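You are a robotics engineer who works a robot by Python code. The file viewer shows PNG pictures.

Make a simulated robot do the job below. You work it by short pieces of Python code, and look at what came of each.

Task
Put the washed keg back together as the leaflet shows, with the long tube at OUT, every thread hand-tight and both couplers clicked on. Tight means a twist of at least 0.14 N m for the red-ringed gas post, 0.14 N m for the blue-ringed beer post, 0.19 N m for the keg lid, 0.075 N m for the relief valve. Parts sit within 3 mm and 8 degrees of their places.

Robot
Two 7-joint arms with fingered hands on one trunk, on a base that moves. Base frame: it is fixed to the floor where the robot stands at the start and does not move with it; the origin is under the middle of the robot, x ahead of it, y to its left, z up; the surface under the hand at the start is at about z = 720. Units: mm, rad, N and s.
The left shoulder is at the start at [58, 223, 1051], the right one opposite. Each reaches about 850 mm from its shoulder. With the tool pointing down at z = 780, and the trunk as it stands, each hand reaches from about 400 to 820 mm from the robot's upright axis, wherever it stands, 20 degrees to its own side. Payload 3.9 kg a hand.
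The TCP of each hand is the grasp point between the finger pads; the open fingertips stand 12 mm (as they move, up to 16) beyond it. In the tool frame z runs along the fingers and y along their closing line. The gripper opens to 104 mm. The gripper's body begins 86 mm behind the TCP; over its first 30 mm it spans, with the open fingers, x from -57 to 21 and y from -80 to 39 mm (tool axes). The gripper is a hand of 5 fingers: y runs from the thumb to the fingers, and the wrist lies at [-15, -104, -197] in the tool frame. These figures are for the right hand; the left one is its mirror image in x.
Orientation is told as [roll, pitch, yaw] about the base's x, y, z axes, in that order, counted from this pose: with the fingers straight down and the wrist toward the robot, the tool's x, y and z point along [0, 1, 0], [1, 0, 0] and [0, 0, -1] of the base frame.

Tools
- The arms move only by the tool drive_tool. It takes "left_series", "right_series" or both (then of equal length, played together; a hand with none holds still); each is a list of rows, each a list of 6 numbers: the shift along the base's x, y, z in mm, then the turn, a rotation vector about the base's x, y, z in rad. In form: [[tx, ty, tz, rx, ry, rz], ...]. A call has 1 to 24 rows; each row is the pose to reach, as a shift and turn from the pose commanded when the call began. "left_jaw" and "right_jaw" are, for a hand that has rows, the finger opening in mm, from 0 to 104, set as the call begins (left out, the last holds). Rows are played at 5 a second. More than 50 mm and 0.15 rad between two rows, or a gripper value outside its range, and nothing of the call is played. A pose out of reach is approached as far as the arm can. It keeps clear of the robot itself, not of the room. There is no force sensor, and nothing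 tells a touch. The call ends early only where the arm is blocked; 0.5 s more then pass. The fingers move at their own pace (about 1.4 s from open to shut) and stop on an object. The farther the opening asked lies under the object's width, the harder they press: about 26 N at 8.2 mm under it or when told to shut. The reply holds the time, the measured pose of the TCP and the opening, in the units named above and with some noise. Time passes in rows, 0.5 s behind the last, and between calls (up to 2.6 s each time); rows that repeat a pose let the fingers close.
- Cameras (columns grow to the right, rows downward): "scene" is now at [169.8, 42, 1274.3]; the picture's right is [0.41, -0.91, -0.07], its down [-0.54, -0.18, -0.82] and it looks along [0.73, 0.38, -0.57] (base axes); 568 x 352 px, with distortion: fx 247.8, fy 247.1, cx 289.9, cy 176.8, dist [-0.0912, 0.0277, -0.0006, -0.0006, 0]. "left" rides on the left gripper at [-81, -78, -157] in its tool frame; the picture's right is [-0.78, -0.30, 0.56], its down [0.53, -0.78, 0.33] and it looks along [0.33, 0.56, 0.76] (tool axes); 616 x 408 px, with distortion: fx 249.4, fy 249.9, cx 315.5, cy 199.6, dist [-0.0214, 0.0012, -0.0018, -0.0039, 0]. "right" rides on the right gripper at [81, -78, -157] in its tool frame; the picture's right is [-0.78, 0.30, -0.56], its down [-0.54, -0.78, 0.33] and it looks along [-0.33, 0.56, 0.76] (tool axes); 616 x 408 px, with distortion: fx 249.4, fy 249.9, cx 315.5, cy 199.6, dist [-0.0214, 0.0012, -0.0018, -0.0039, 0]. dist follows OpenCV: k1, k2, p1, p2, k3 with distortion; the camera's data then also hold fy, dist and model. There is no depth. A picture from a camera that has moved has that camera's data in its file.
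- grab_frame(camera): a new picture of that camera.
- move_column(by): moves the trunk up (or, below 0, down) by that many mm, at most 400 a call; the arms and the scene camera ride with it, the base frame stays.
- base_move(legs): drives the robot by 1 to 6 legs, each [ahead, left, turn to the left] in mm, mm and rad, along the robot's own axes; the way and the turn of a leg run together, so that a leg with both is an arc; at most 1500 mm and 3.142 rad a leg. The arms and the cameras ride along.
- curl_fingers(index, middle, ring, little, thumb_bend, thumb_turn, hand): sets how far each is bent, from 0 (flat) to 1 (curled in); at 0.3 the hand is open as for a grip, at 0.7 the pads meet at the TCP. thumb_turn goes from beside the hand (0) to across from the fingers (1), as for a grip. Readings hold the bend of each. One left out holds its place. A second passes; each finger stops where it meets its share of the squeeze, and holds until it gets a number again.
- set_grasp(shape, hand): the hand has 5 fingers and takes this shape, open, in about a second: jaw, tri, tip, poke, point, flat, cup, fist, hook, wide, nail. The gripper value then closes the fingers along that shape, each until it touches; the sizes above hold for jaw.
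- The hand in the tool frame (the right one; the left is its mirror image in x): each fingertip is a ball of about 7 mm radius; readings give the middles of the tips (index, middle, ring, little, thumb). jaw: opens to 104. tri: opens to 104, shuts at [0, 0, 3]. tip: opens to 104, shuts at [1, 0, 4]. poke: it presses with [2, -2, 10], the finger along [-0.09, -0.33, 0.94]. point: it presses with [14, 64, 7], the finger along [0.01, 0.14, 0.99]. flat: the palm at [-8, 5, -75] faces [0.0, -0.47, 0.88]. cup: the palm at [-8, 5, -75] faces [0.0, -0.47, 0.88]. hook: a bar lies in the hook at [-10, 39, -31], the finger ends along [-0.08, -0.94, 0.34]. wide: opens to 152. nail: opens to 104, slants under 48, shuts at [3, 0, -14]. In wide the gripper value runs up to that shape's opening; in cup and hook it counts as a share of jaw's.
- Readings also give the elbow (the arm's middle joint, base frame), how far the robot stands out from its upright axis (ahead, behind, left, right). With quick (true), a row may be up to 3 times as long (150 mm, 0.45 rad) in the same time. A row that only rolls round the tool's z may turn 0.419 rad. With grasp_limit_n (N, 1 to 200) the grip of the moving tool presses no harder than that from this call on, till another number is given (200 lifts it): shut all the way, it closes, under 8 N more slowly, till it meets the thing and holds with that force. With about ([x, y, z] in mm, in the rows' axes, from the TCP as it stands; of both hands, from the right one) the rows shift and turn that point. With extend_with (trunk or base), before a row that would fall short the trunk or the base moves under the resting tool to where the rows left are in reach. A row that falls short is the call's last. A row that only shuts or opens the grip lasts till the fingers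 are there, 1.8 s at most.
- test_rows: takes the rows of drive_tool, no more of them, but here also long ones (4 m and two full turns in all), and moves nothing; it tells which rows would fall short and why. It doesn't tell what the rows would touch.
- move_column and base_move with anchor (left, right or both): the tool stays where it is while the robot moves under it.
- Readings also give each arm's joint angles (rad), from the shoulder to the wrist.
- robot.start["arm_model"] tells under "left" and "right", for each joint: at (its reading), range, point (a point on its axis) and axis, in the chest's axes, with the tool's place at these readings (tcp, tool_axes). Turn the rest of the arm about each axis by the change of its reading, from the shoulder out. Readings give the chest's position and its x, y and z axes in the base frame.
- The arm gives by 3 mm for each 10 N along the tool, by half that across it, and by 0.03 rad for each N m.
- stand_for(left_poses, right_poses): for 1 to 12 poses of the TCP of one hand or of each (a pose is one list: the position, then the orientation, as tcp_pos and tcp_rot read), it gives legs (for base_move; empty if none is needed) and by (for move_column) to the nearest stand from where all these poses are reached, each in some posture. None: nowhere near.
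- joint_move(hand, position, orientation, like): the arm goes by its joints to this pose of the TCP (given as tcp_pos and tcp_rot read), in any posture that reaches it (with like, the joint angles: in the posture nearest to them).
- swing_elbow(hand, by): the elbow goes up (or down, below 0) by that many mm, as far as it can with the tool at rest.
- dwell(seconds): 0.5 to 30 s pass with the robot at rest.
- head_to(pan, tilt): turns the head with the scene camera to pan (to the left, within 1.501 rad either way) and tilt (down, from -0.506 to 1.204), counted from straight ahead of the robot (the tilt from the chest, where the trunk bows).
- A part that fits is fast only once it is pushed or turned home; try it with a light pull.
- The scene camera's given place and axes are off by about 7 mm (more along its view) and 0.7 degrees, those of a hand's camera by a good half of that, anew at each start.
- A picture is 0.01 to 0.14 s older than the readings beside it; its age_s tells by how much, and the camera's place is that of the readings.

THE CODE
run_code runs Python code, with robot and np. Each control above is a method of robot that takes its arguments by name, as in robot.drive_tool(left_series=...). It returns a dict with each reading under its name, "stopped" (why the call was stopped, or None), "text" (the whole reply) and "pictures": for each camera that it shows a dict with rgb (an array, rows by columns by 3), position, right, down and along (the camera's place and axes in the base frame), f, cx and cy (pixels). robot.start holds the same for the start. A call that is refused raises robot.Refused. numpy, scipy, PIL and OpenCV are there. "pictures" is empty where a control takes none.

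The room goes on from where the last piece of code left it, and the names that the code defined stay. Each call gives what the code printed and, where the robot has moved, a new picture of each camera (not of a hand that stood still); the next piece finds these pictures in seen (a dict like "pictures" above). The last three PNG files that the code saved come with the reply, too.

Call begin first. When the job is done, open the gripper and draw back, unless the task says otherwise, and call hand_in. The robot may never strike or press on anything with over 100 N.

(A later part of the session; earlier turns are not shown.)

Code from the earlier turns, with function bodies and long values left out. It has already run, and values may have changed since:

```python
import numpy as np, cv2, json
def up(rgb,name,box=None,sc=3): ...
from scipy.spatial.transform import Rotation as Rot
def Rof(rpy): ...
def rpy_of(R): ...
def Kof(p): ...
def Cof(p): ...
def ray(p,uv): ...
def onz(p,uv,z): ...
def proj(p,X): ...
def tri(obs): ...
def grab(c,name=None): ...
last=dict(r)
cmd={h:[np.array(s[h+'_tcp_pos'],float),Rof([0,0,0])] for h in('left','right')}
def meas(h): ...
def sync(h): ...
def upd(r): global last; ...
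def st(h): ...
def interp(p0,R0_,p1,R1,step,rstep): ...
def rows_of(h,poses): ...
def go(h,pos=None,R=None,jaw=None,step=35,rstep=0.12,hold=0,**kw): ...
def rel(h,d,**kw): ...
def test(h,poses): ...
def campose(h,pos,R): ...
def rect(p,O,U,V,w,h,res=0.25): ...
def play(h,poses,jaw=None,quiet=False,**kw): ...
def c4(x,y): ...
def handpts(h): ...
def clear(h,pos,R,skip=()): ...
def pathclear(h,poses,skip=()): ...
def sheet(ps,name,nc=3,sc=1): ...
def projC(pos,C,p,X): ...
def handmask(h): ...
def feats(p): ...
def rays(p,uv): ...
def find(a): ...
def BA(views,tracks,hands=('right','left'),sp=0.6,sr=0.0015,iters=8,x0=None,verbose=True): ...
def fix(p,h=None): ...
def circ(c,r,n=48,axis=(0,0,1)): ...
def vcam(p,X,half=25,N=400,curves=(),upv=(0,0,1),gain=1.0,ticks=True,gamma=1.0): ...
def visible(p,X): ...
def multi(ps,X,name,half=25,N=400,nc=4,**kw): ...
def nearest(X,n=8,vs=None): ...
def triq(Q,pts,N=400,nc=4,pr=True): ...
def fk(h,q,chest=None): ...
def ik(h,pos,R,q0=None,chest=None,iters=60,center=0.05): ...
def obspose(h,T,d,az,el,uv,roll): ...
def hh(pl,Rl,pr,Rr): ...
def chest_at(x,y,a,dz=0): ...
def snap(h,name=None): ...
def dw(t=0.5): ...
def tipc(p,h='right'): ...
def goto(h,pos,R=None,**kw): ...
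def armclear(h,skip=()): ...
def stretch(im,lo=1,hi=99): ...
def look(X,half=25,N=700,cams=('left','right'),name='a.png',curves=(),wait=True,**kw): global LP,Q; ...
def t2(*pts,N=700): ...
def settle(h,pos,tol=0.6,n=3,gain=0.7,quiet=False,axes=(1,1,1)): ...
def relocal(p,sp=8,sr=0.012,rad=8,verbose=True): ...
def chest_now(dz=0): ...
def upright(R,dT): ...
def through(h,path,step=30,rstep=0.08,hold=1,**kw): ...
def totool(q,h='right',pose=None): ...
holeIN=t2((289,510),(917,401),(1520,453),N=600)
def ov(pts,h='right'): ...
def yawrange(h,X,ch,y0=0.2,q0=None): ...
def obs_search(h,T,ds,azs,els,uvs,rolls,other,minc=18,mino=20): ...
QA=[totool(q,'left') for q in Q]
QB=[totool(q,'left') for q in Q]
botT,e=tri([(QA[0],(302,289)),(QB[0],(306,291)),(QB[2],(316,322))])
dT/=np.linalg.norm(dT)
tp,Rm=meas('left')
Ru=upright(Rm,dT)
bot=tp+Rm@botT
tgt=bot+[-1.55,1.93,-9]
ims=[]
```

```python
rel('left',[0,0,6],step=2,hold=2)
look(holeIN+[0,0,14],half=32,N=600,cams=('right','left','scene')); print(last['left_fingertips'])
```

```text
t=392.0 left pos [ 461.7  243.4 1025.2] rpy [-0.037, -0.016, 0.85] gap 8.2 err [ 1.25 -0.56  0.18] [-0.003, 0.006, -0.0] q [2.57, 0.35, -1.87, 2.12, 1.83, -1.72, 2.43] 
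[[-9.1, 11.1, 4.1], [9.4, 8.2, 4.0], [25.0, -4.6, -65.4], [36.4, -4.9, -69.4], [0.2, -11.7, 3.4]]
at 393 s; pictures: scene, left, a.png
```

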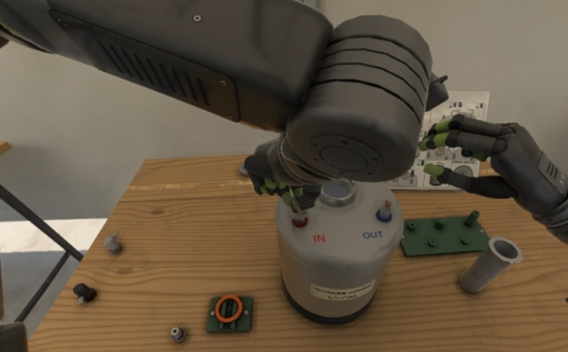

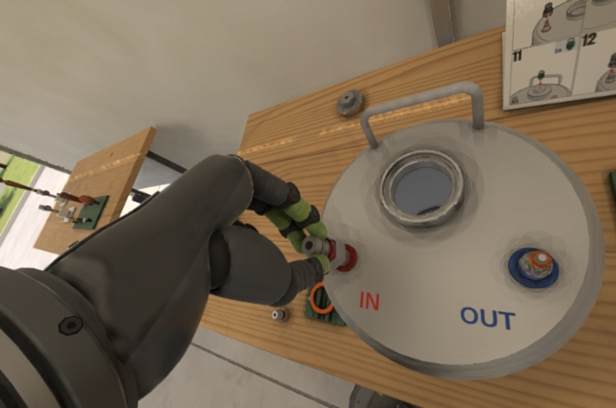

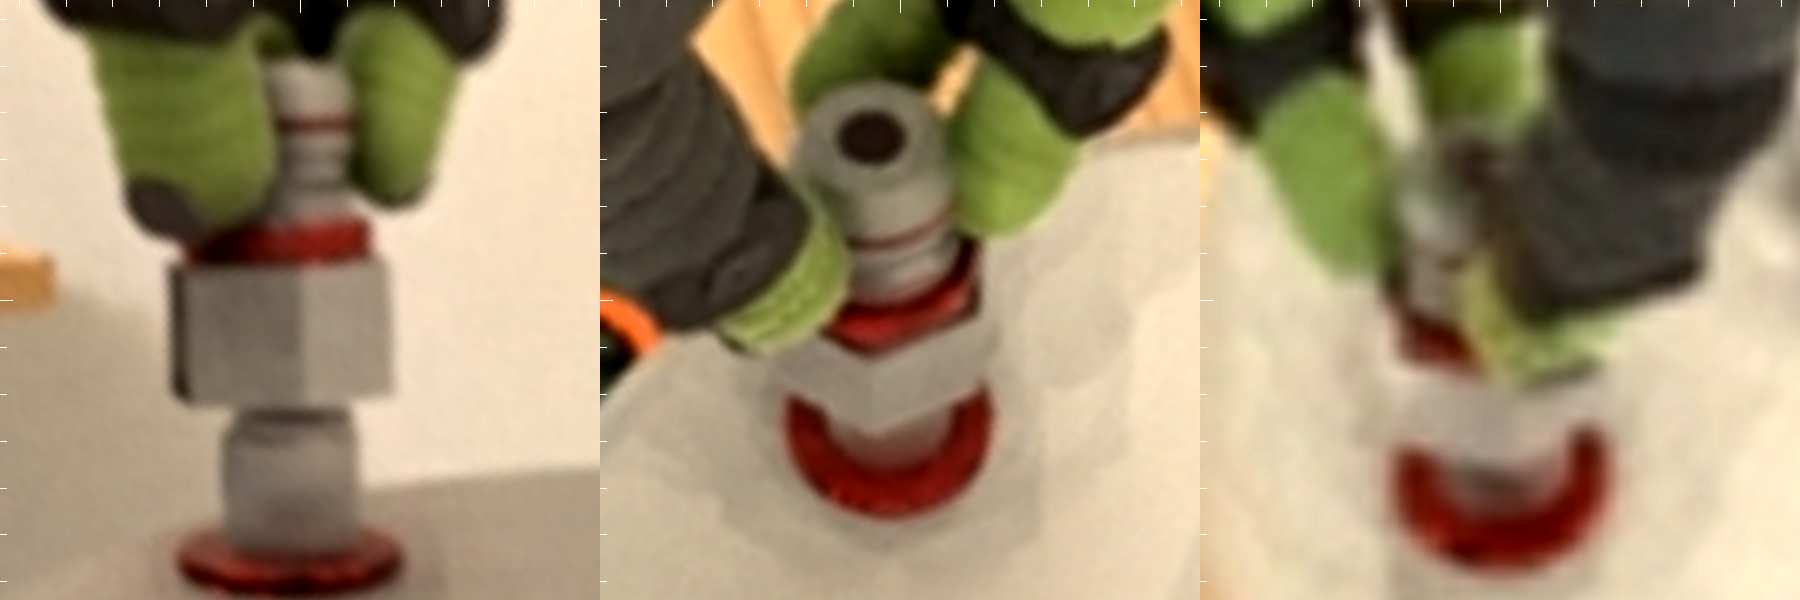

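```python
def turn_about(h,rv,pt,shift=(0,0,0)):
    """commanded pose after turning by rv about the world point pt"""
    p0,Rr=cmd[h]; tp=meas(h)[0]; D=Rot.from_rotvec(rv).as_matrix()
    return p0+(np.array(pt)+D@(tp-np.array(pt))-tp)+np.array(shift,float),D@Rr
tp,Rm=meas('left')
p_,R_=turn_about('left',[0.004,0.022,0],tp-[0,0,30],[1.3,-0.7,1.0])
go('left',p_,R_,step=1,hold=2)
look(holeIN+[0,0,14],half=32,N=600,cams=('right','left','scene'),name='a.png')
ims=[]
for i in range(2):
    rel('left',[0,0,-3],step=1.2,hold=2); dw()
    ims.append(stretch(vcam(snap('right'),holeIN+[0,0,14],32,600)[0]))
    if (meas('left')[0]-cmd['left'][0])[2]>2.2: break
sheet(ims,'b.png',2); print(last['left_fingertips'])
```

```text
t=393.7 left pos [ 463.7  241.6 1025.3] rpy [-0.02, -0.013, 0.848] gap 7.4 err [ 1.29 -1.54 -0.72] [0.002, -0.001, -0.002] q [2.56, 0.35, -1.87, 2.1, 1.84, -1.73, 2.4] 
t=395.3 left pos [ 463.5  243.  1022.7] rpy [-0.02, -0.013, 0.848] gap 7.4 err [ 1.09 -0.14 -0.32] [0.002, -0.001, -0.002] q [2.56, 0.35, -1.87, 2.1, 1.83, -1.72, 2.41] 
t=397.1 left pos [ 464.3  242.6 1019.4] rpy [-0.02, -0.013, 0.848] gap 7.8 err [ 1.89 -0.54 -0.62] [0.002, -0.001, -0.002] q [2.55, 0.35, -1.87, 2.11, 1.83, -1.72, 2.42] 
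[[-9.1, 11.1, 4.1], [8.8, 9.0, 3.5], [25.0, -4.6, -65.4], [36.4, -4.9, -69.4], [0.2, -11.7, 3.4]]
at 398 s; pictures: scene, left, a.png, b.png
```

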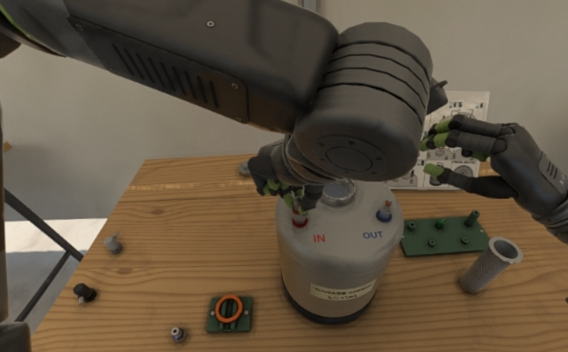

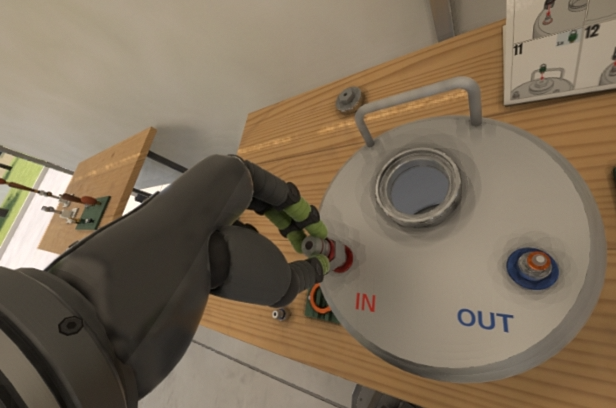

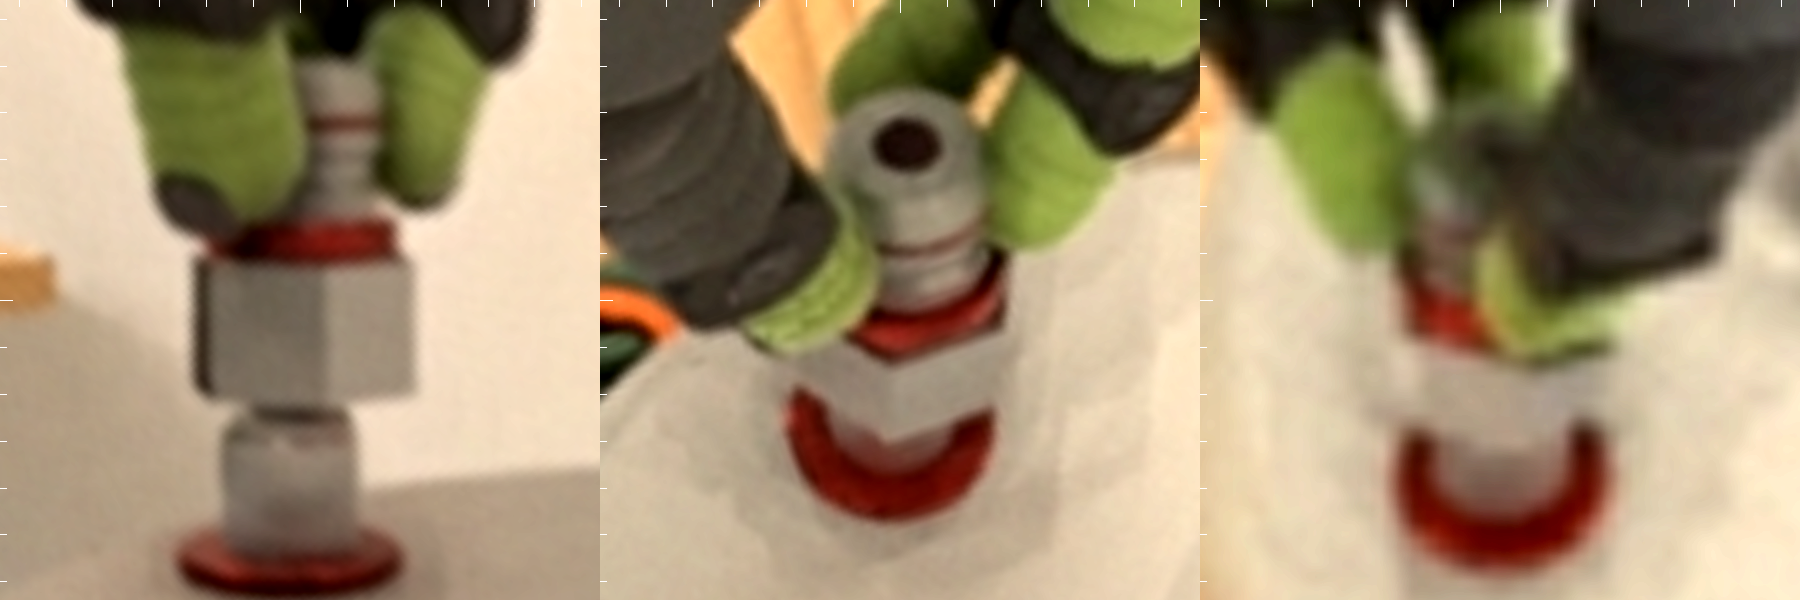

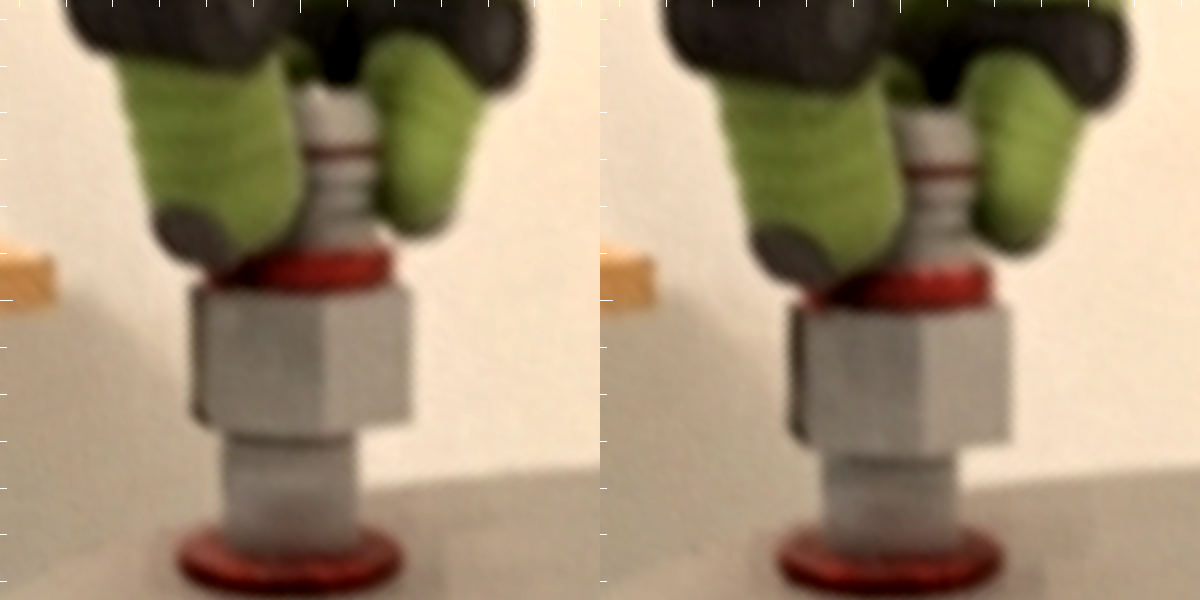

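```python
ims=[]
for i in range(4):
    rel('left',[-0.3 if i<2 else 0,0,-2.5],step=1.2,hold=2); dw()
    ims.append(stretch(vcam(snap('right'),holeIN+[0,0,6],32,450)[0]))
    if (meas('left')[0]-cmd['left'][0])[2]>1.6: break
sheet(ims,'b.png',4); print(last['left_fingertips'])
```

```text
t=398.7 left pos [ 464.1  242.9 1017.6] rpy [-0.02, -0.013, 0.848] gap 7.8 err [ 1.99 -0.24  0.08] [0.002, -0.001, -0.002] q [2.55, 0.35, -1.88, 2.11, 1.82, -1.72, 2.42] 
t=400.3 left pos [ 464.1  242.3 1015.1] rpy [-0.02, -0.013, 0.848] gap 7.8 err [ 2.29 -0.84  0.08] [0.002, -0.001, -0.002] q [2.54, 0.34, -1.88, 2.12, 1.82, -1.71, 2.43] 
t=402.0 left pos [ 462.   243.5 1013.4] rpy [-0.02, -0.014, 0.848] gap 7.5 err [0.19 0.36 0.88] [0.003, -0.002, -0.002] q [2.54, 0.34, -1.88, 2.12, 1.82, -1.71, 2.44] 
t=403.6 left pos [ 462.5  243.8 1012.9] rpy [-0.024, -0.013, 0.847] gap 7.1 err [0.69 0.66 2.88] [-0.0, -0.004, -0.003] q [2.54, 0.35, -1.88, 2.12, 1.81, -1.71, 2.44] 
[[-9.0, 11.1, 3.8], [8.7, 8.4, 2.7], [25.0, -4.6, -65.4], [36.4, -4.9, -69.4], [-0.3, -12.5, 2.8]]
at 404 s; pictures: scene, left, b.png
```

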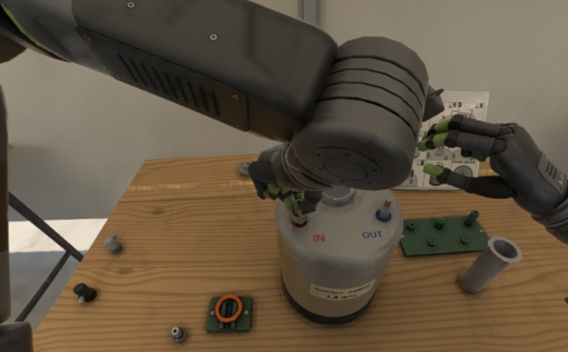

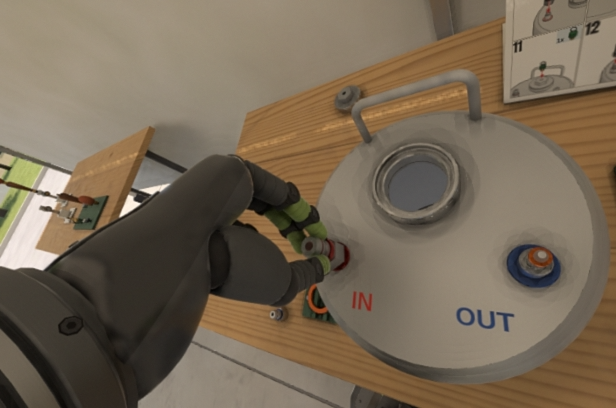

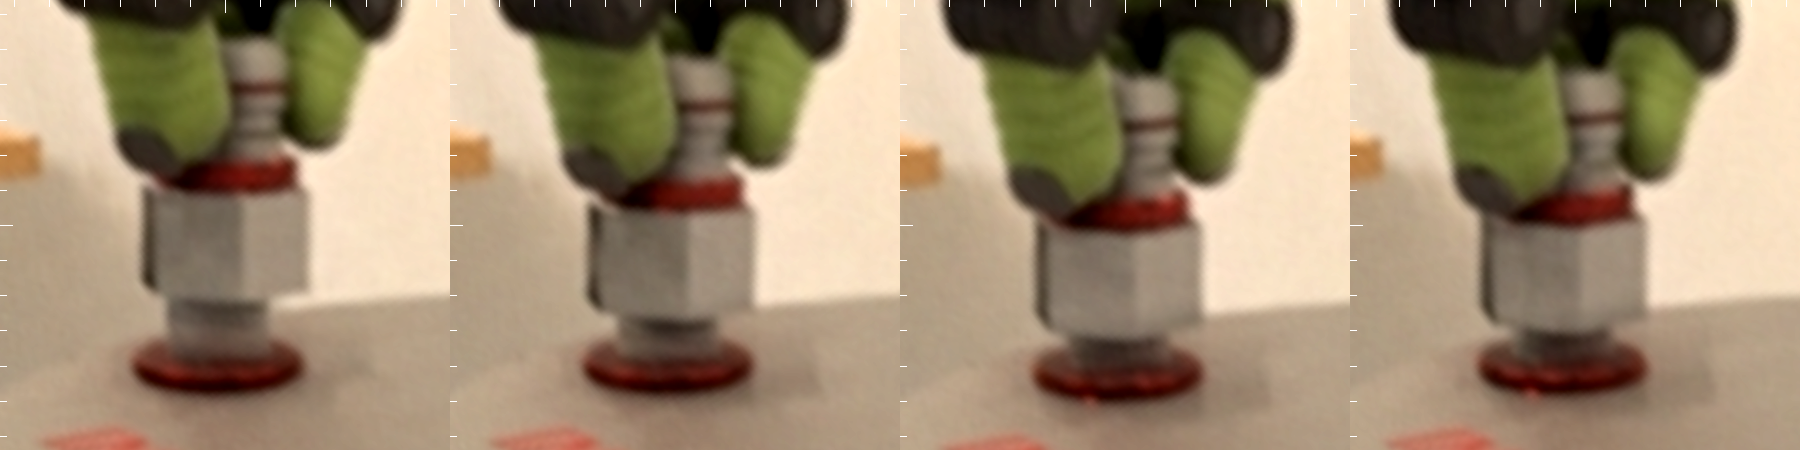

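```python
def hole_in_tool(h,guess,zT,half=12,dark=True):
    p=snap(h); tp,Rm=meas(h); c0=campose(h,[0,0,0],np.eye(3)); c0['hand']=h; c0['rgb']=p['rgb']
    if h=='left': c0.update(position=np.array([-81.3,-78,-156.8]),along=np.array([.334,.556,.761]),right=np.array([-.776,-.296,.557]))
    else: c0.update(position=np.array([79.8,-78,-157.]),along=np.array([-.3335,.556,.761]),right=np.array([-.776,.2965,-.557]))
    c0['down']=np.cross(c0['along'],c0['right']); c0=fix(c0)
    im,q=vcam(c0,np.r_[guess,zT],half,240,upv=(0,0,-1),ticks=False)
    g=cv2.GaussianBlur(im.astype(np.float32).sum(2),(0,0),8); yy,xx=np.mgrid[:240,:240]; m=np.hypot(xx-120,yy-120)<55
    lo=g[m].min();hi=np.percentile(g[m],85);w=np.clip((lo+hi)/2-g,0,None)*m
    uv=((w*xx).sum()/w.sum(),(w*yy).sum()/w.sum()); cv2.drawMarker(im,(int(uv[0]),int(uv[1])),(0,255,255),cv2.MARKER_CROSS,9,1)
    return onz(q,uv,zT),im
axT,im=hole_in_tool('left',[-1,1],-5.5); print(axT); up(im,'c.png',sc=2)
def twist(h,ang,ptT,pitch=0.0,dstep=0.1,hold=1,axis=(0,0,1),**kw):
    p0,Rr=cmd[h]; c=p0+Rr@ptT; n=int(np.ceil(abs(ang)/dstep)); ps=[]
    for k in range(1,n+1):
        a=ang*k/n; D=Rot.from_rotvec(np.array(axis)*a).as_matrix()
        ps.append((c+D@(p0-c)+np.array(axis)*pitch*a/(2*np.pi),D@Rr))
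    return play(h,ps+[ps[-1]]*hold,**kw)
rel('left',[0,0,0.8],hold=1)
ims=[]
for i in range(2):
    twist('left',-0.5,axT,pitch=2.5); dw()
    ims.append(stretch(vcam(snap('right'),holeIN+[0,0,6],32,450)[0])); ims.append(stretch(vcam(snap('left'),holeIN+[0,0,6],32,450)[0]))
sheet(ims,'b.png',4); print(last['left_fingertips'])
```

```text
[-1.58  0.22 -5.5 ]
t=404.6 left pos [ 462.1  243.4 1013.1] rpy [-0.022, -0.013, 0.847] gap 6.3 err [0.29 0.26 2.28] [0.001, -0.003, -0.003] q [2.54, 0.34, -1.88, 2.12, 1.82, -1.71, 2.44] 
t=406.1 left pos [ 462.7  243.7 1014.4] rpy [-0.018, -0.013, 0.353] gap 6.7 err [0.34 0.08 3.78] [0.004, -0.001, 0.003] q [2.51, 0.52, -1.82, 2.27, 1.61, -1.55, 2.02] 
t=408.0 left pos [ 462.3  243.4 1013.6] rpy [-0.016, -0.014, -0.148] gap 7.0 err [-0.77 -0.37  3.18] [0.004, -0.004, 0.002] q [2.44, 0.74, -1.77, 2.34, 1.51, -1.32, 1.5] 
[[-9.0, 11.1, 3.8], [8.7, 9.6, 2.5], [25.0, -4.6, -65.4], [36.4, -4.9, -69.4], [-0.2, -12.0, 2.9]]
at 409 s; pictures: scene, left, c.png, b.png
```

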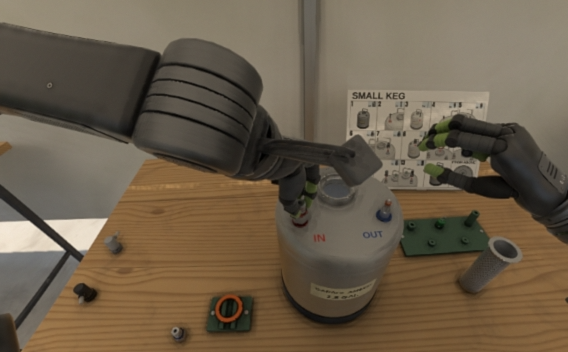

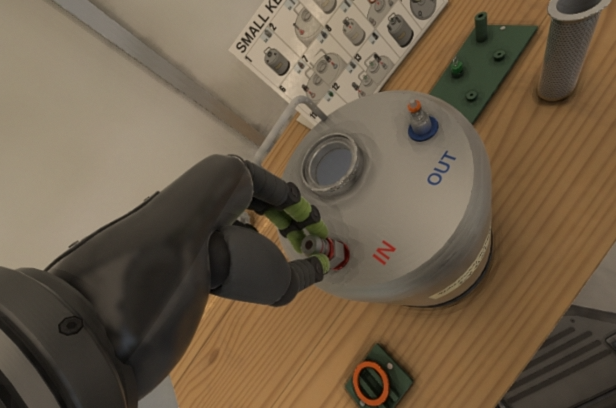

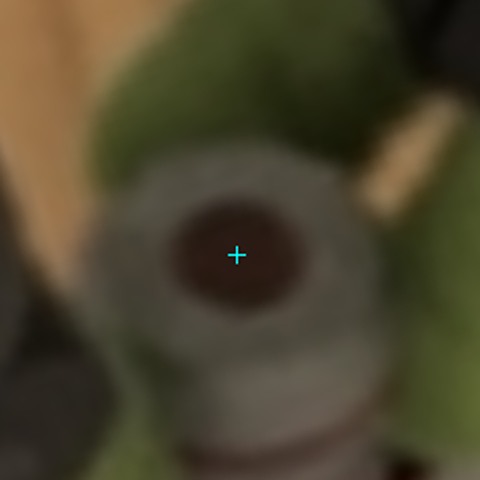

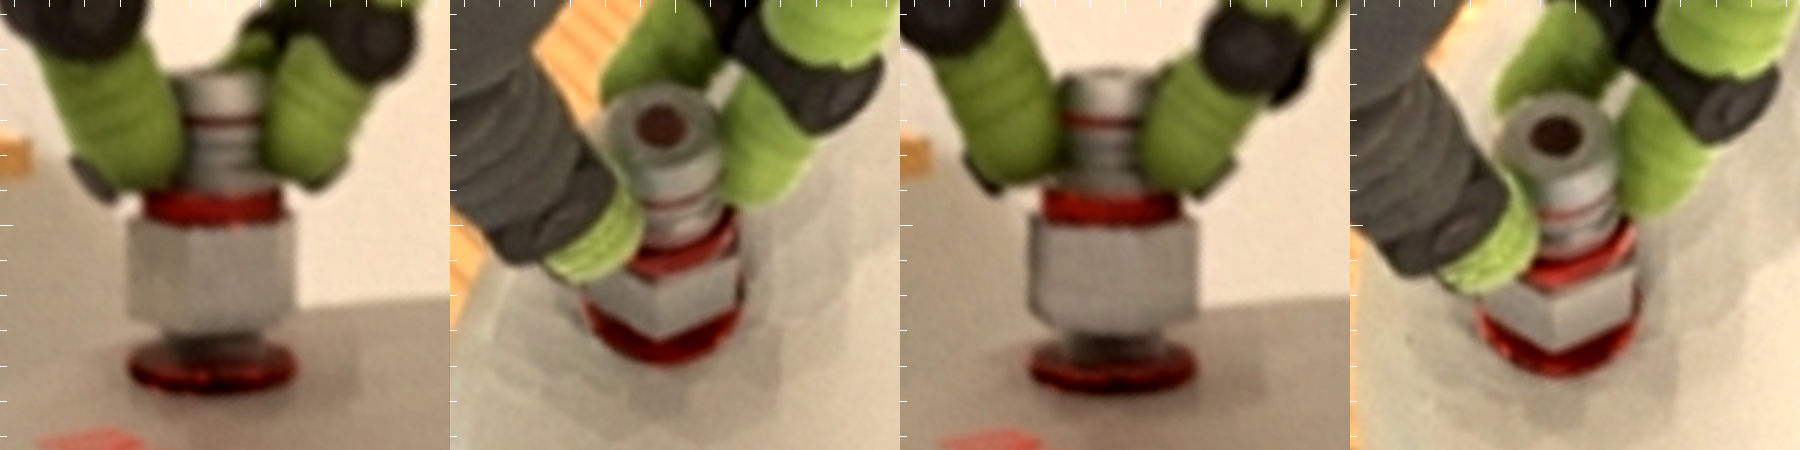

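```python
ims=[]
for i in range(2):
    twist('left',-0.8,axT,pitch=2.5); dw()
    ims.append(stretch(vcam(snap('right'),holeIN+[0,0,6],32,450)[0])); ims.append(stretch(vcam(snap('left'),holeIN+[0,0,6],32,450)[0]))
sheet(ims,'b.png',4); print(last['left_fingertips'])
```

```text
t=410.7 left pos [ 465.4  243.5 1013.3] rpy [-0.014, -0.012, -0.948] gap 8.7 err [1.29 0.22 3.2 ] [0.003, -0.006, 0.002] q [2.24, 0.94, -1.67, 2.22, 1.8, -1.03, 0.39] 
t=413.2 left pos [ 466.6  243.2 1012.5] rpy [-0.014, -0.013, -1.748] gap 8.8 err [2.12 1.   2.72] [-0.004, -0.006, 0.002] q [2.0, 0.84, -1.5, 1.92, 2.26, -1.24, -0.65] 
[[-8.9, 10.8, 3.0], [8.7, 9.6, 2.5], [25.0, -4.6, -65.4], [36.4, -4.9, -69.4], [-0.1, -12.5, 2.7]]
at 414 s; pictures: scene, left, b.png
```

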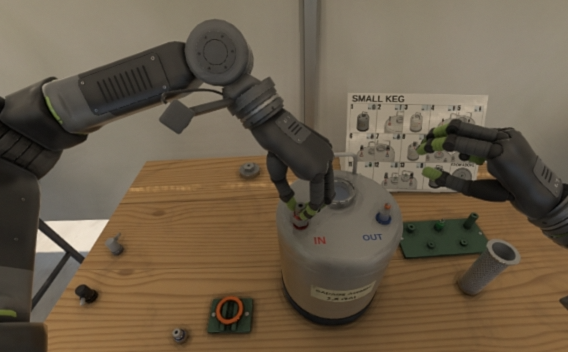

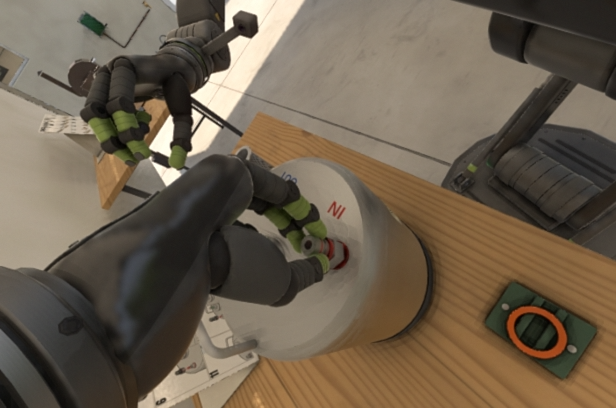

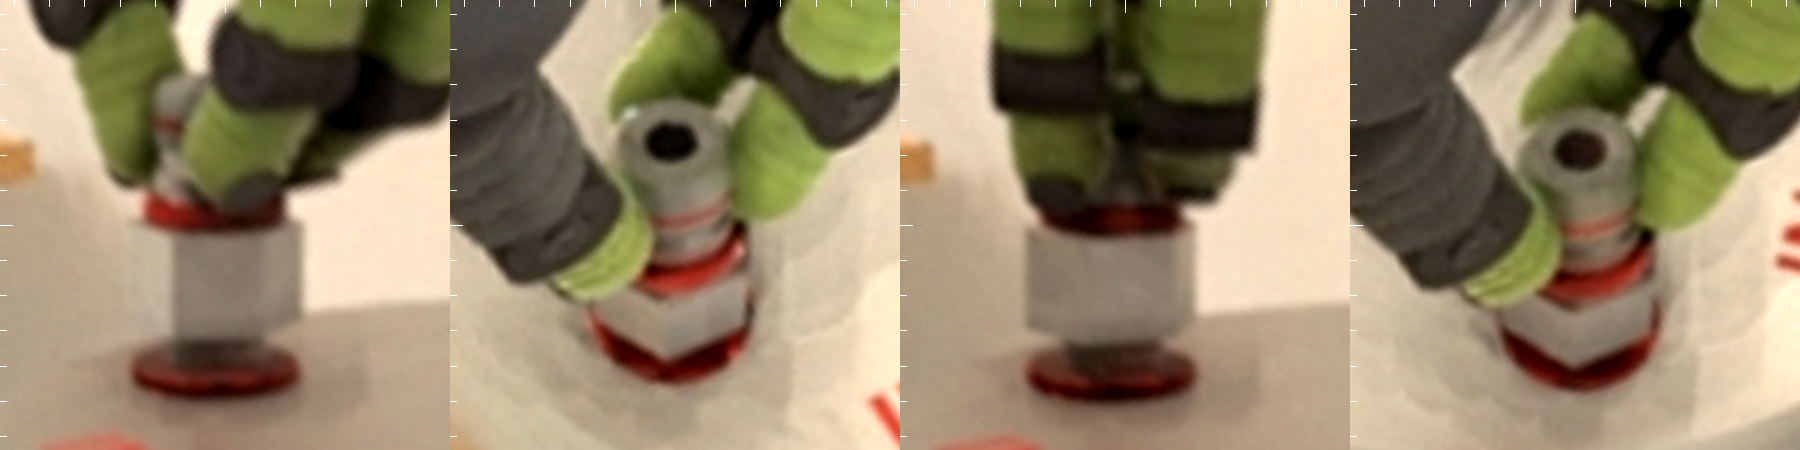

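```python
def yaw_of(h): return last[h+'_tcp_rot'][2]
def toolview(h,c,half=22,N=360):
    p=snap(h); c0=campose(h,[0,0,0],np.eye(3)); c0['hand']=h; c0['rgb']=p['rgb']
    if h=='left': c0.update(position=np.array([-81.3,-78,-156.8]),along=np.array([.334,.556,.761]),right=np.array([-.776,-.296,.557]))
    else: c0.update(position=np.array([79.8,-78,-157.]),along=np.array([-.3335,.556,.761]),right=np.array([-.776,.2965,-.557]))
    c0['down']=np.cross(c0['along'],c0['right']); c0=fix(c0)
    return vcam(c0,c,half,N,upv=(0,0,-1))
def unwind(h,axis,z,y1,ptT,jaw,dstep=0.14):
    """open, then turn the upright hand back to yaw y1 about the vertical through axis"""
    go(h,jaw=jaw,hold=3,quiet=True)
    y0=yaw_of(h); n=int(np.ceil(abs(y1-y0)/dstep)); ps=[]
    for k in range(1,n+1):
        R=Rof([0,0,y0+(y1-y0)*k/n]); ps.append((np.r_[axis[:2],z]-R@np.r_[ptT[:2],0],R))
    play(h,ps+[ps[-1]]*2,quiet=True); return ps[-1]
def stroke(h,other,X,ang,ptT,pitch,nseg,half=28,tv=(0,0,10)):
    a=[stretch(toolview(h,tv)[0])];b=[stretch(vcam(snap(other),X,half,360)[0])]
    for i in range(nseg):
        ok=twist(h,ang/nseg,ptT,pitch=pitch); dw()
        a.append(stretch(toolview(h,tv)[0]));b.append(stretch(vcam(snap(other),X,half,360)[0]))
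        if not ok: break
    sheet(a+b,'b.png',len(a)); print(last[h+'_fingertips'])
AX=np.array([464.4,242.7]); 
p_,R_=unwind('left',AX,1012.0,0.75,axT,26); st('left')
settle('left',p_,n=2); dw()
x,im=hole_in_tool('left',[-1,1],-6); print('hole in tool',x); up(im,'c.png',sc=2)
look(holeIN+[0,0,8],half=28,N=500,cams=('right','left'),wait=False);
```

```text
t=419.7 left pos [ 463.4  242.5 1012. ] rpy [0.004, 0.001, 0.752] gap 25.7 err [ 0.24 -1.21  0.  ] [0.002, 0.003, 0.002] q [2.55, 0.36, -1.9, 2.14, 1.8, -1.66, 2.33] 
settled left [ 464.3  244.6 1012.4] res [1.14 0.89 0.4 ] [0.005, 0.001, 0.748]
hole in tool [-2.31 -1.85 -6.  ]
at 421 s; pictures: scene, left, c.png, a.png
```

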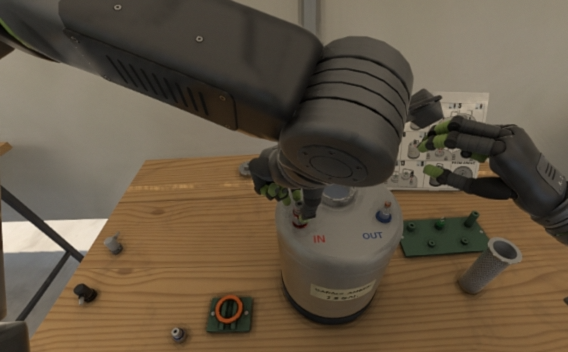

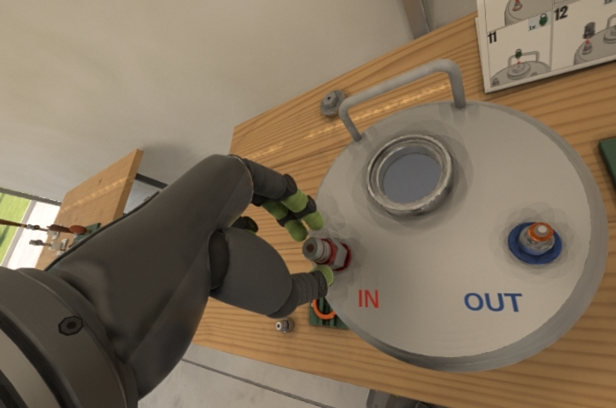

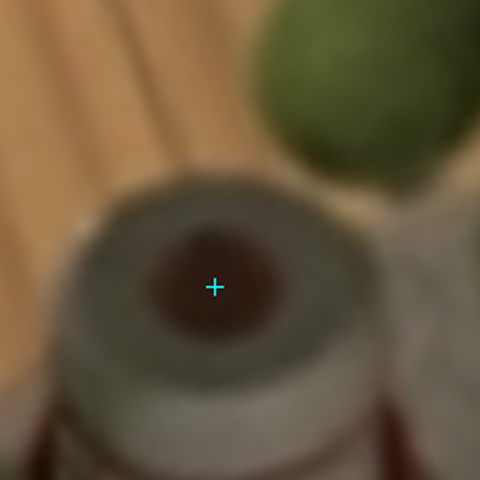

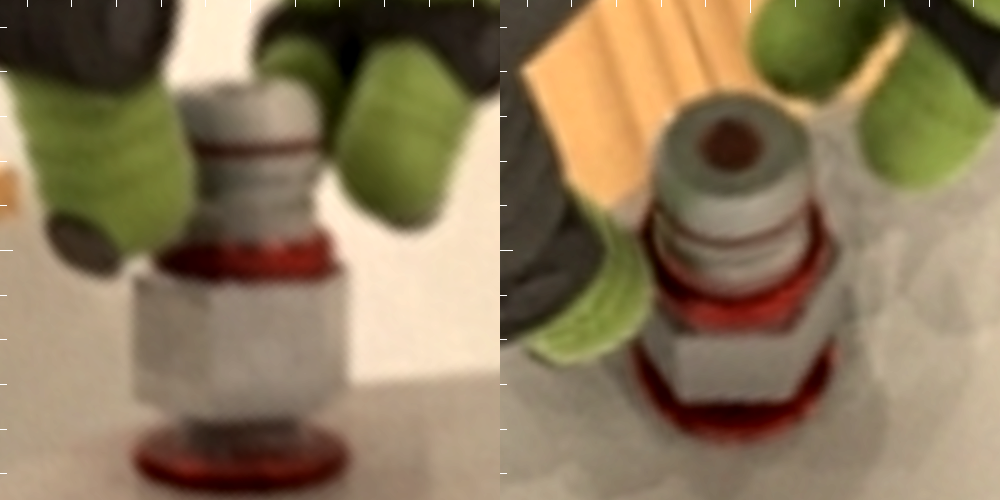

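```python
AX=np.array([464.7,241.9]); axT=np.array([-1.0,0.8,0])
R_=Rof([0,0,0.75]); go('left',np.r_[AX,1011.5]-R_@axT,R_,hold=1)
go('left',jaw=0,hold=7,grasp_limit_n=10); print(last['left_fingertips'])
stroke('left','right',holeIN+[0,0,4],-2.6,axT,2.2,4)
```

```text
t=421.8 left pos [ 464.6  243.  1010.8] rpy [0.005, 0.001, 0.748] gap 25.7 err [ 1.17  0.91 -0.7 ] [0.003, 0.004, -0.002] q [2.55, 0.36, -1.9, 2.13, 1.79, -1.66, 2.33] 
t=424.7 left pos [ 464.9  241.9 1011.9] rpy [0.008, 0.001, 0.748] gap 7.2 err [ 1.47 -0.19  0.4 ] [0.005, 0.006, -0.002] q [2.55, 0.36, -1.9, 2.13, 1.79, -1.66, 2.33] 
[[-8.8, 9.0, 3.9], [8.4, 10.4, 5.1], [24.5, -5.4, -65.4], [36.7, -6.3, -70.6], [0.1, -13.8, 3.2]]
t=426.8 left pos [ 465.3  242.4 1011.9] rpy [0.005, 0.001, 0.095] gap 6.6 err [ 1.5  -0.42  0.63] [0.005, 0.001, -0.005] q [2.5, 0.61, -1.82, 2.3, 1.56, -1.43, 1.76] 
t=429.1 left pos [ 465.6  242.8 1011.1] rpy [0.002, 0.001, -0.546] gap 6.6 err [ 1.06 -0.37  0.06] [0.002, -0.0, 0.004] q [2.39, 0.85, -1.75, 2.3, 1.59, -1.14, 0.99] 
t=431.4 left pos [ 466.1  242.9 1011.1] rpy [0.006, 0.0, -1.2] gap 5.6 err [ 0.76 -0.11  0.28] [0.002, -0.006, -0.0] q [2.21, 0.92, -1.65, 2.14, 1.97, -1.03, 0.03] 
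t=433.7 left pos [ 466.3  242.3 1010.7] rpy [0.003, -0.006, -1.848] gap 7.4 err [ 0.42 -0.09  0.11] [-0.007, -0.001, 0.002] q [2.0, 0.82, -1.5, 1.89, 2.29, -1.28, -0.75] 
[[-8.9, 9.2, 3.4], [9.1, 11.4, 4.1], [24.5, -5.4, -65.4], [36.7, -6.3, -70.6], [-1.6, -12.3, 3.7]]
at 434 s; pictures: scene, left, b.png
```

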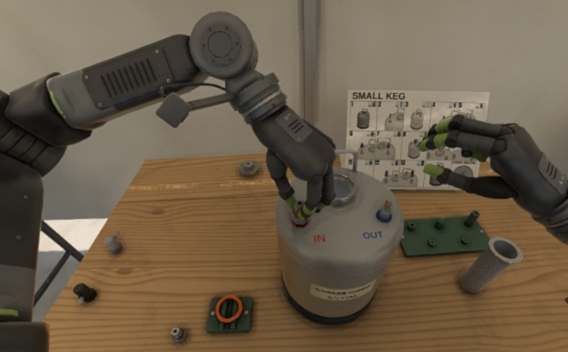

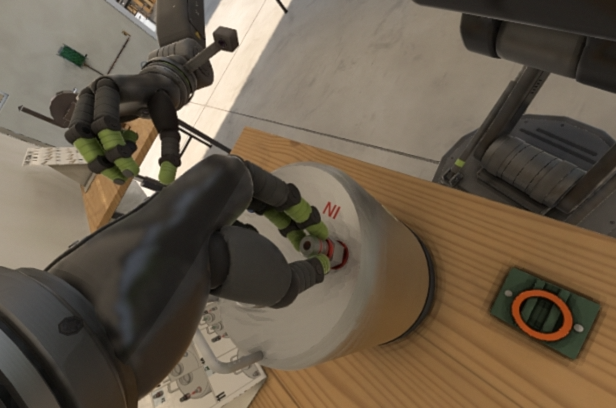

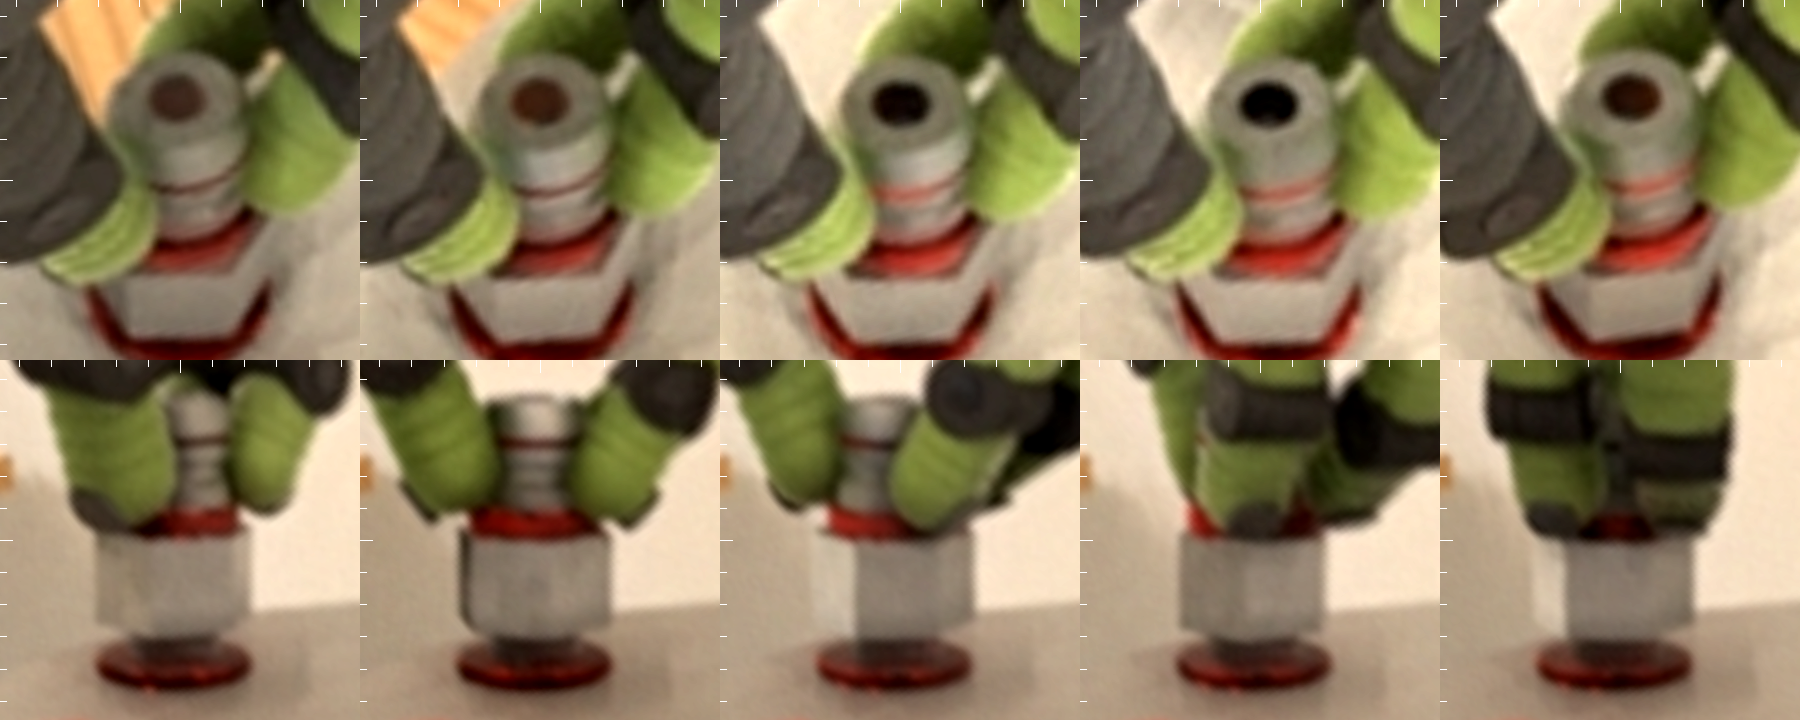

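```python
AX=np.array([465.2,241.8])
p_,R_=unwind('left',AX,1011.0,0.75,axT,26); st('left')
go('left',jaw=0,hold=7,grasp_limit_n=12); print(last['left_fingertips'])
stroke('left','right',holeIN+[0,0,4],-1.6,axT,1.7,4)
```

```text
t=440.7 left pos [ 464.3  242.5 1011.7] rpy [0.0, 0.001, 0.751] gap 27.1 err [0.37 0.51 0.7 ] [-0.001, 0.001, 0.001] q [2.56, 0.36, -1.91, 2.13, 1.8, -1.65, 2.34] 
t=443.2 left pos [ 464.   242.2 1011.6] rpy [-0.003, 0.001, 0.752] gap 8.9 err [0.07 0.21 0.6 ] [-0.003, -0.001, 0.002] q [2.56, 0.36, -1.91, 2.14, 1.8, -1.65, 2.33] 
[[-9.3, 10.3, 2.9], [9.1, 11.4, 4.0], [24.6, -5.8, -65.0], [36.1, -5.2, -70.1], [-0.1, -11.8, 3.5]]
t=444.7 left pos [ 465.2  242.7 1010.6] rpy [0.004, 0.0, 0.348] gap 9.2 err [ 1.09  0.23 -0.29] [0.004, 0.001, -0.002] q [2.54, 0.5, -1.87, 2.26, 1.64, -1.51, 2.0] 
t=446.4 left pos [ 465.5  242.9 1010.4] rpy [0.002, 0.001, -0.054] gap 9.3 err [ 1.05  0.06 -0.38] [0.002, 0.001, -0.004] q [2.48, 0.67, -1.82, 2.32, 1.53, -1.35, 1.6] 
t=448.3 left pos [ 465.3  243.1 1009.9] rpy [0.005, -0.001, -0.454] gap 9.3 err [ 0.39  0.05 -0.78] [0.004, -0.003, -0.004] q [2.4, 0.82, -1.78, 2.32, 1.55, -1.16, 1.12] 
t=450.2 left pos [ 465.5  243.2 1009.9] rpy [0.0, -0.004, -0.851] gap 9.2 err [ 0.08  0.14 -0.67] [-0.003, -0.003, -0.001] q [2.31, 0.91, -1.73, 2.24, 1.73, -1.02, 0.55] 
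[[-9.4, 10.1, 3.5], [9.3, 9.4, 3.9], [25.3, -4.2, -65.5], [37.2, -6.3, -71.2], [-0.1, -11.8, 3.5]]
at 451 s; pictures: scene, left, b.png
```

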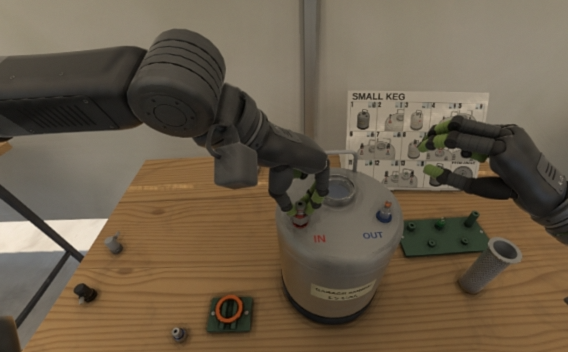

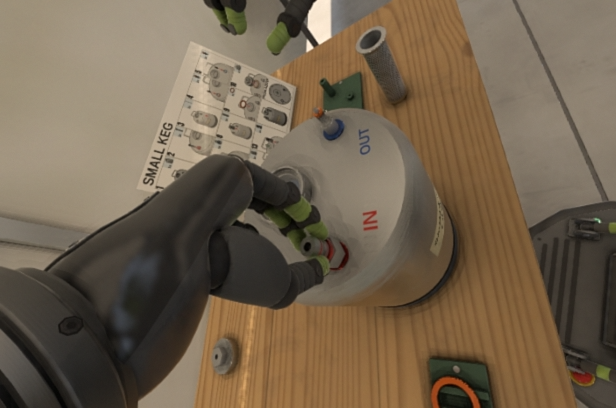

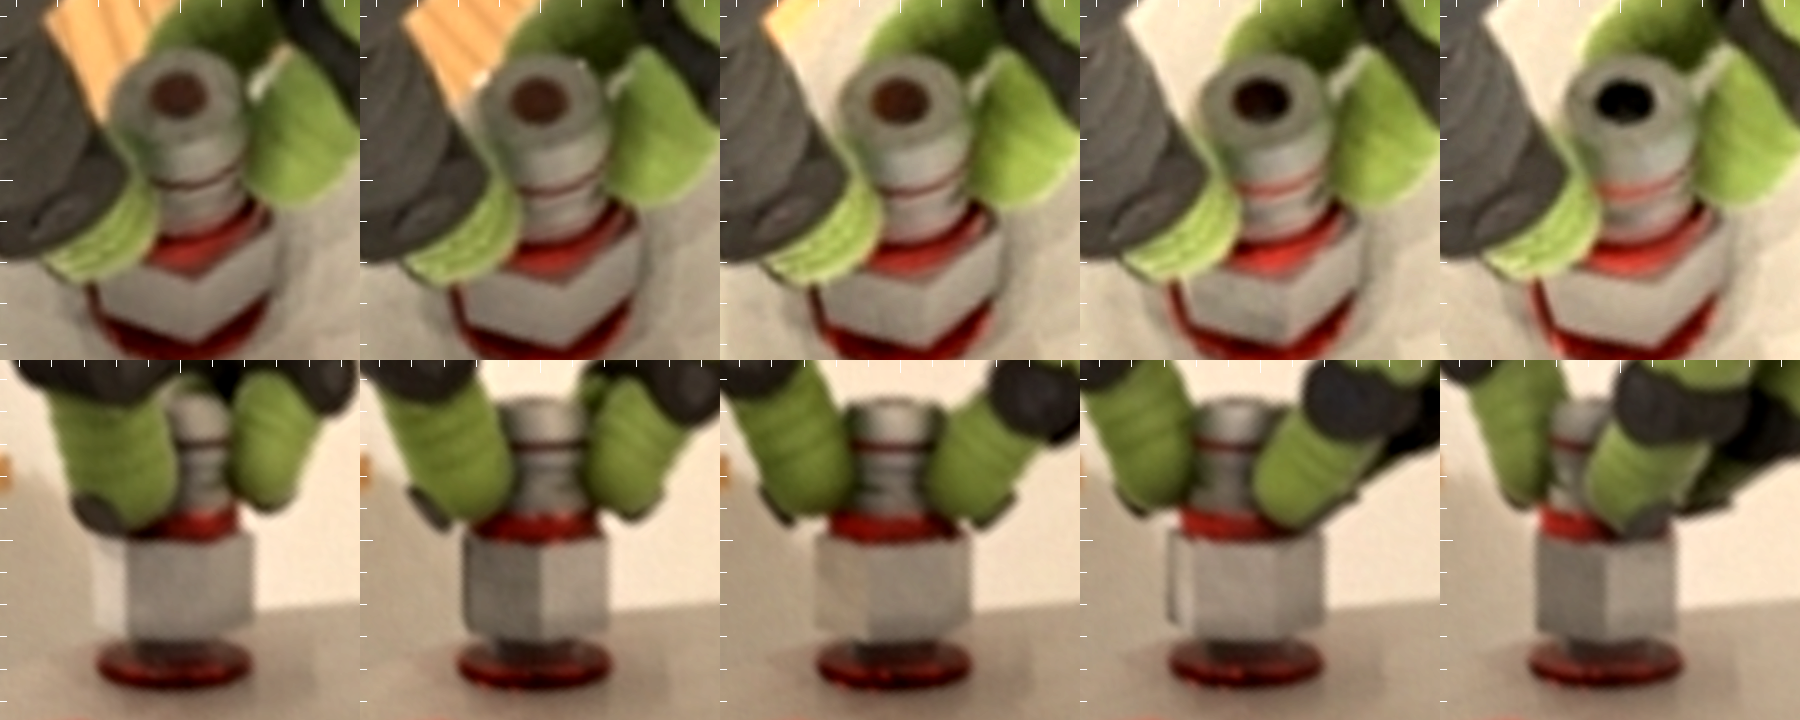

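```python
twist('left',-1.0,axT,pitch=1.7); dw()
up(stretch(toolview('left',(0,0,10))[0]),'a.png',sc=1)
p_,R_=unwind('left',AX,1010.3,0.75,axT,26); st('left')
go('left',jaw=0,hold=7,grasp_limit_n=12); print(last['left_fingertips'])
stroke('left','right',holeIN+[0,0,4],-2.4,axT,1.7,4)
```

```text
t=453.3 left pos [ 467.2  243.2 1010.7] rpy [0.0, -0.004, -1.851] gap 9.2 err [0.82 0.91 0.4 ] [-0.004, 0.001, -0.001] q [1.99, 0.81, -1.5, 1.88, 2.28, -1.28, -0.76] 
t=460.6 left pos [ 466.2  241.8 1010.4] rpy [0.0, 0.0, 0.747] gap 25.3 err [ 2.27 -0.19  0.1 ] [0.0, 0.0, -0.003] q [2.51, 0.36, -1.88, 2.14, 1.77, -1.67, 2.34] 
t=463.4 left pos [ 466.2  241.4 1009.6] rpy [0.002, -0.002, 0.746] gap 8.7 err [ 2.27 -0.59 -0.7 ] [0.003, -0.0, -0.004] q [2.52, 0.36, -1.88, 2.14, 1.77, -1.67, 2.34] 
[[-7.8, 7.4, 4.8], [9.1, 10.4, 4.0], [24.3, -5.1, -65.5], [37.9, -4.9, -70.2], [0.2, -15.2, 2.3]]
t=465.2 left pos [ 466.1  242.  1010.1] rpy [0.005, -0.002, 0.148] gap 8.2 err [ 1.84 -0.67 -0.04] [0.005, -0.001, -0.002] q [2.47, 0.59, -1.82, 2.3, 1.54, -1.46, 1.82] 
t=467.3 left pos [ 465.8  241.8 1010. ] rpy [0.007, -0.002, -0.452] gap 8.7 err [ 0.89 -1.25  0.02] [0.005, -0.005, -0.002] q [2.36, 0.82, -1.76, 2.33, 1.52, -1.18, 1.13] 
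t=469.5 left pos [ 465.9  241.9 1009.7] rpy [-0.001, 0.003, -1.057] gap 8.9 err [ 0.23 -1.09 -0.11] [0.002, 0.002, -0.007] q [2.24, 0.92, -1.69, 2.18, 1.86, -1.01, 0.24] 
t=471.6 left pos [ 464.7  241.3 1009.3] rpy [-0.004, -0.008, -1.649] gap 9.8 err [-1.56 -1.22 -0.35] [-0.008, 0.005, 0.001] q [2.05, 0.86, -1.56, 1.97, 2.22, -1.17, -0.55] 
[[-8.9, 9.2, 4.3], [9.0, 11.9, 4.4], [26.0, -4.8, -66.1], [37.1, -5.6, -70.9], [0.6, -12.7, 2.6]]
at 472 s; pictures: scene, left, a.png, b.png
```

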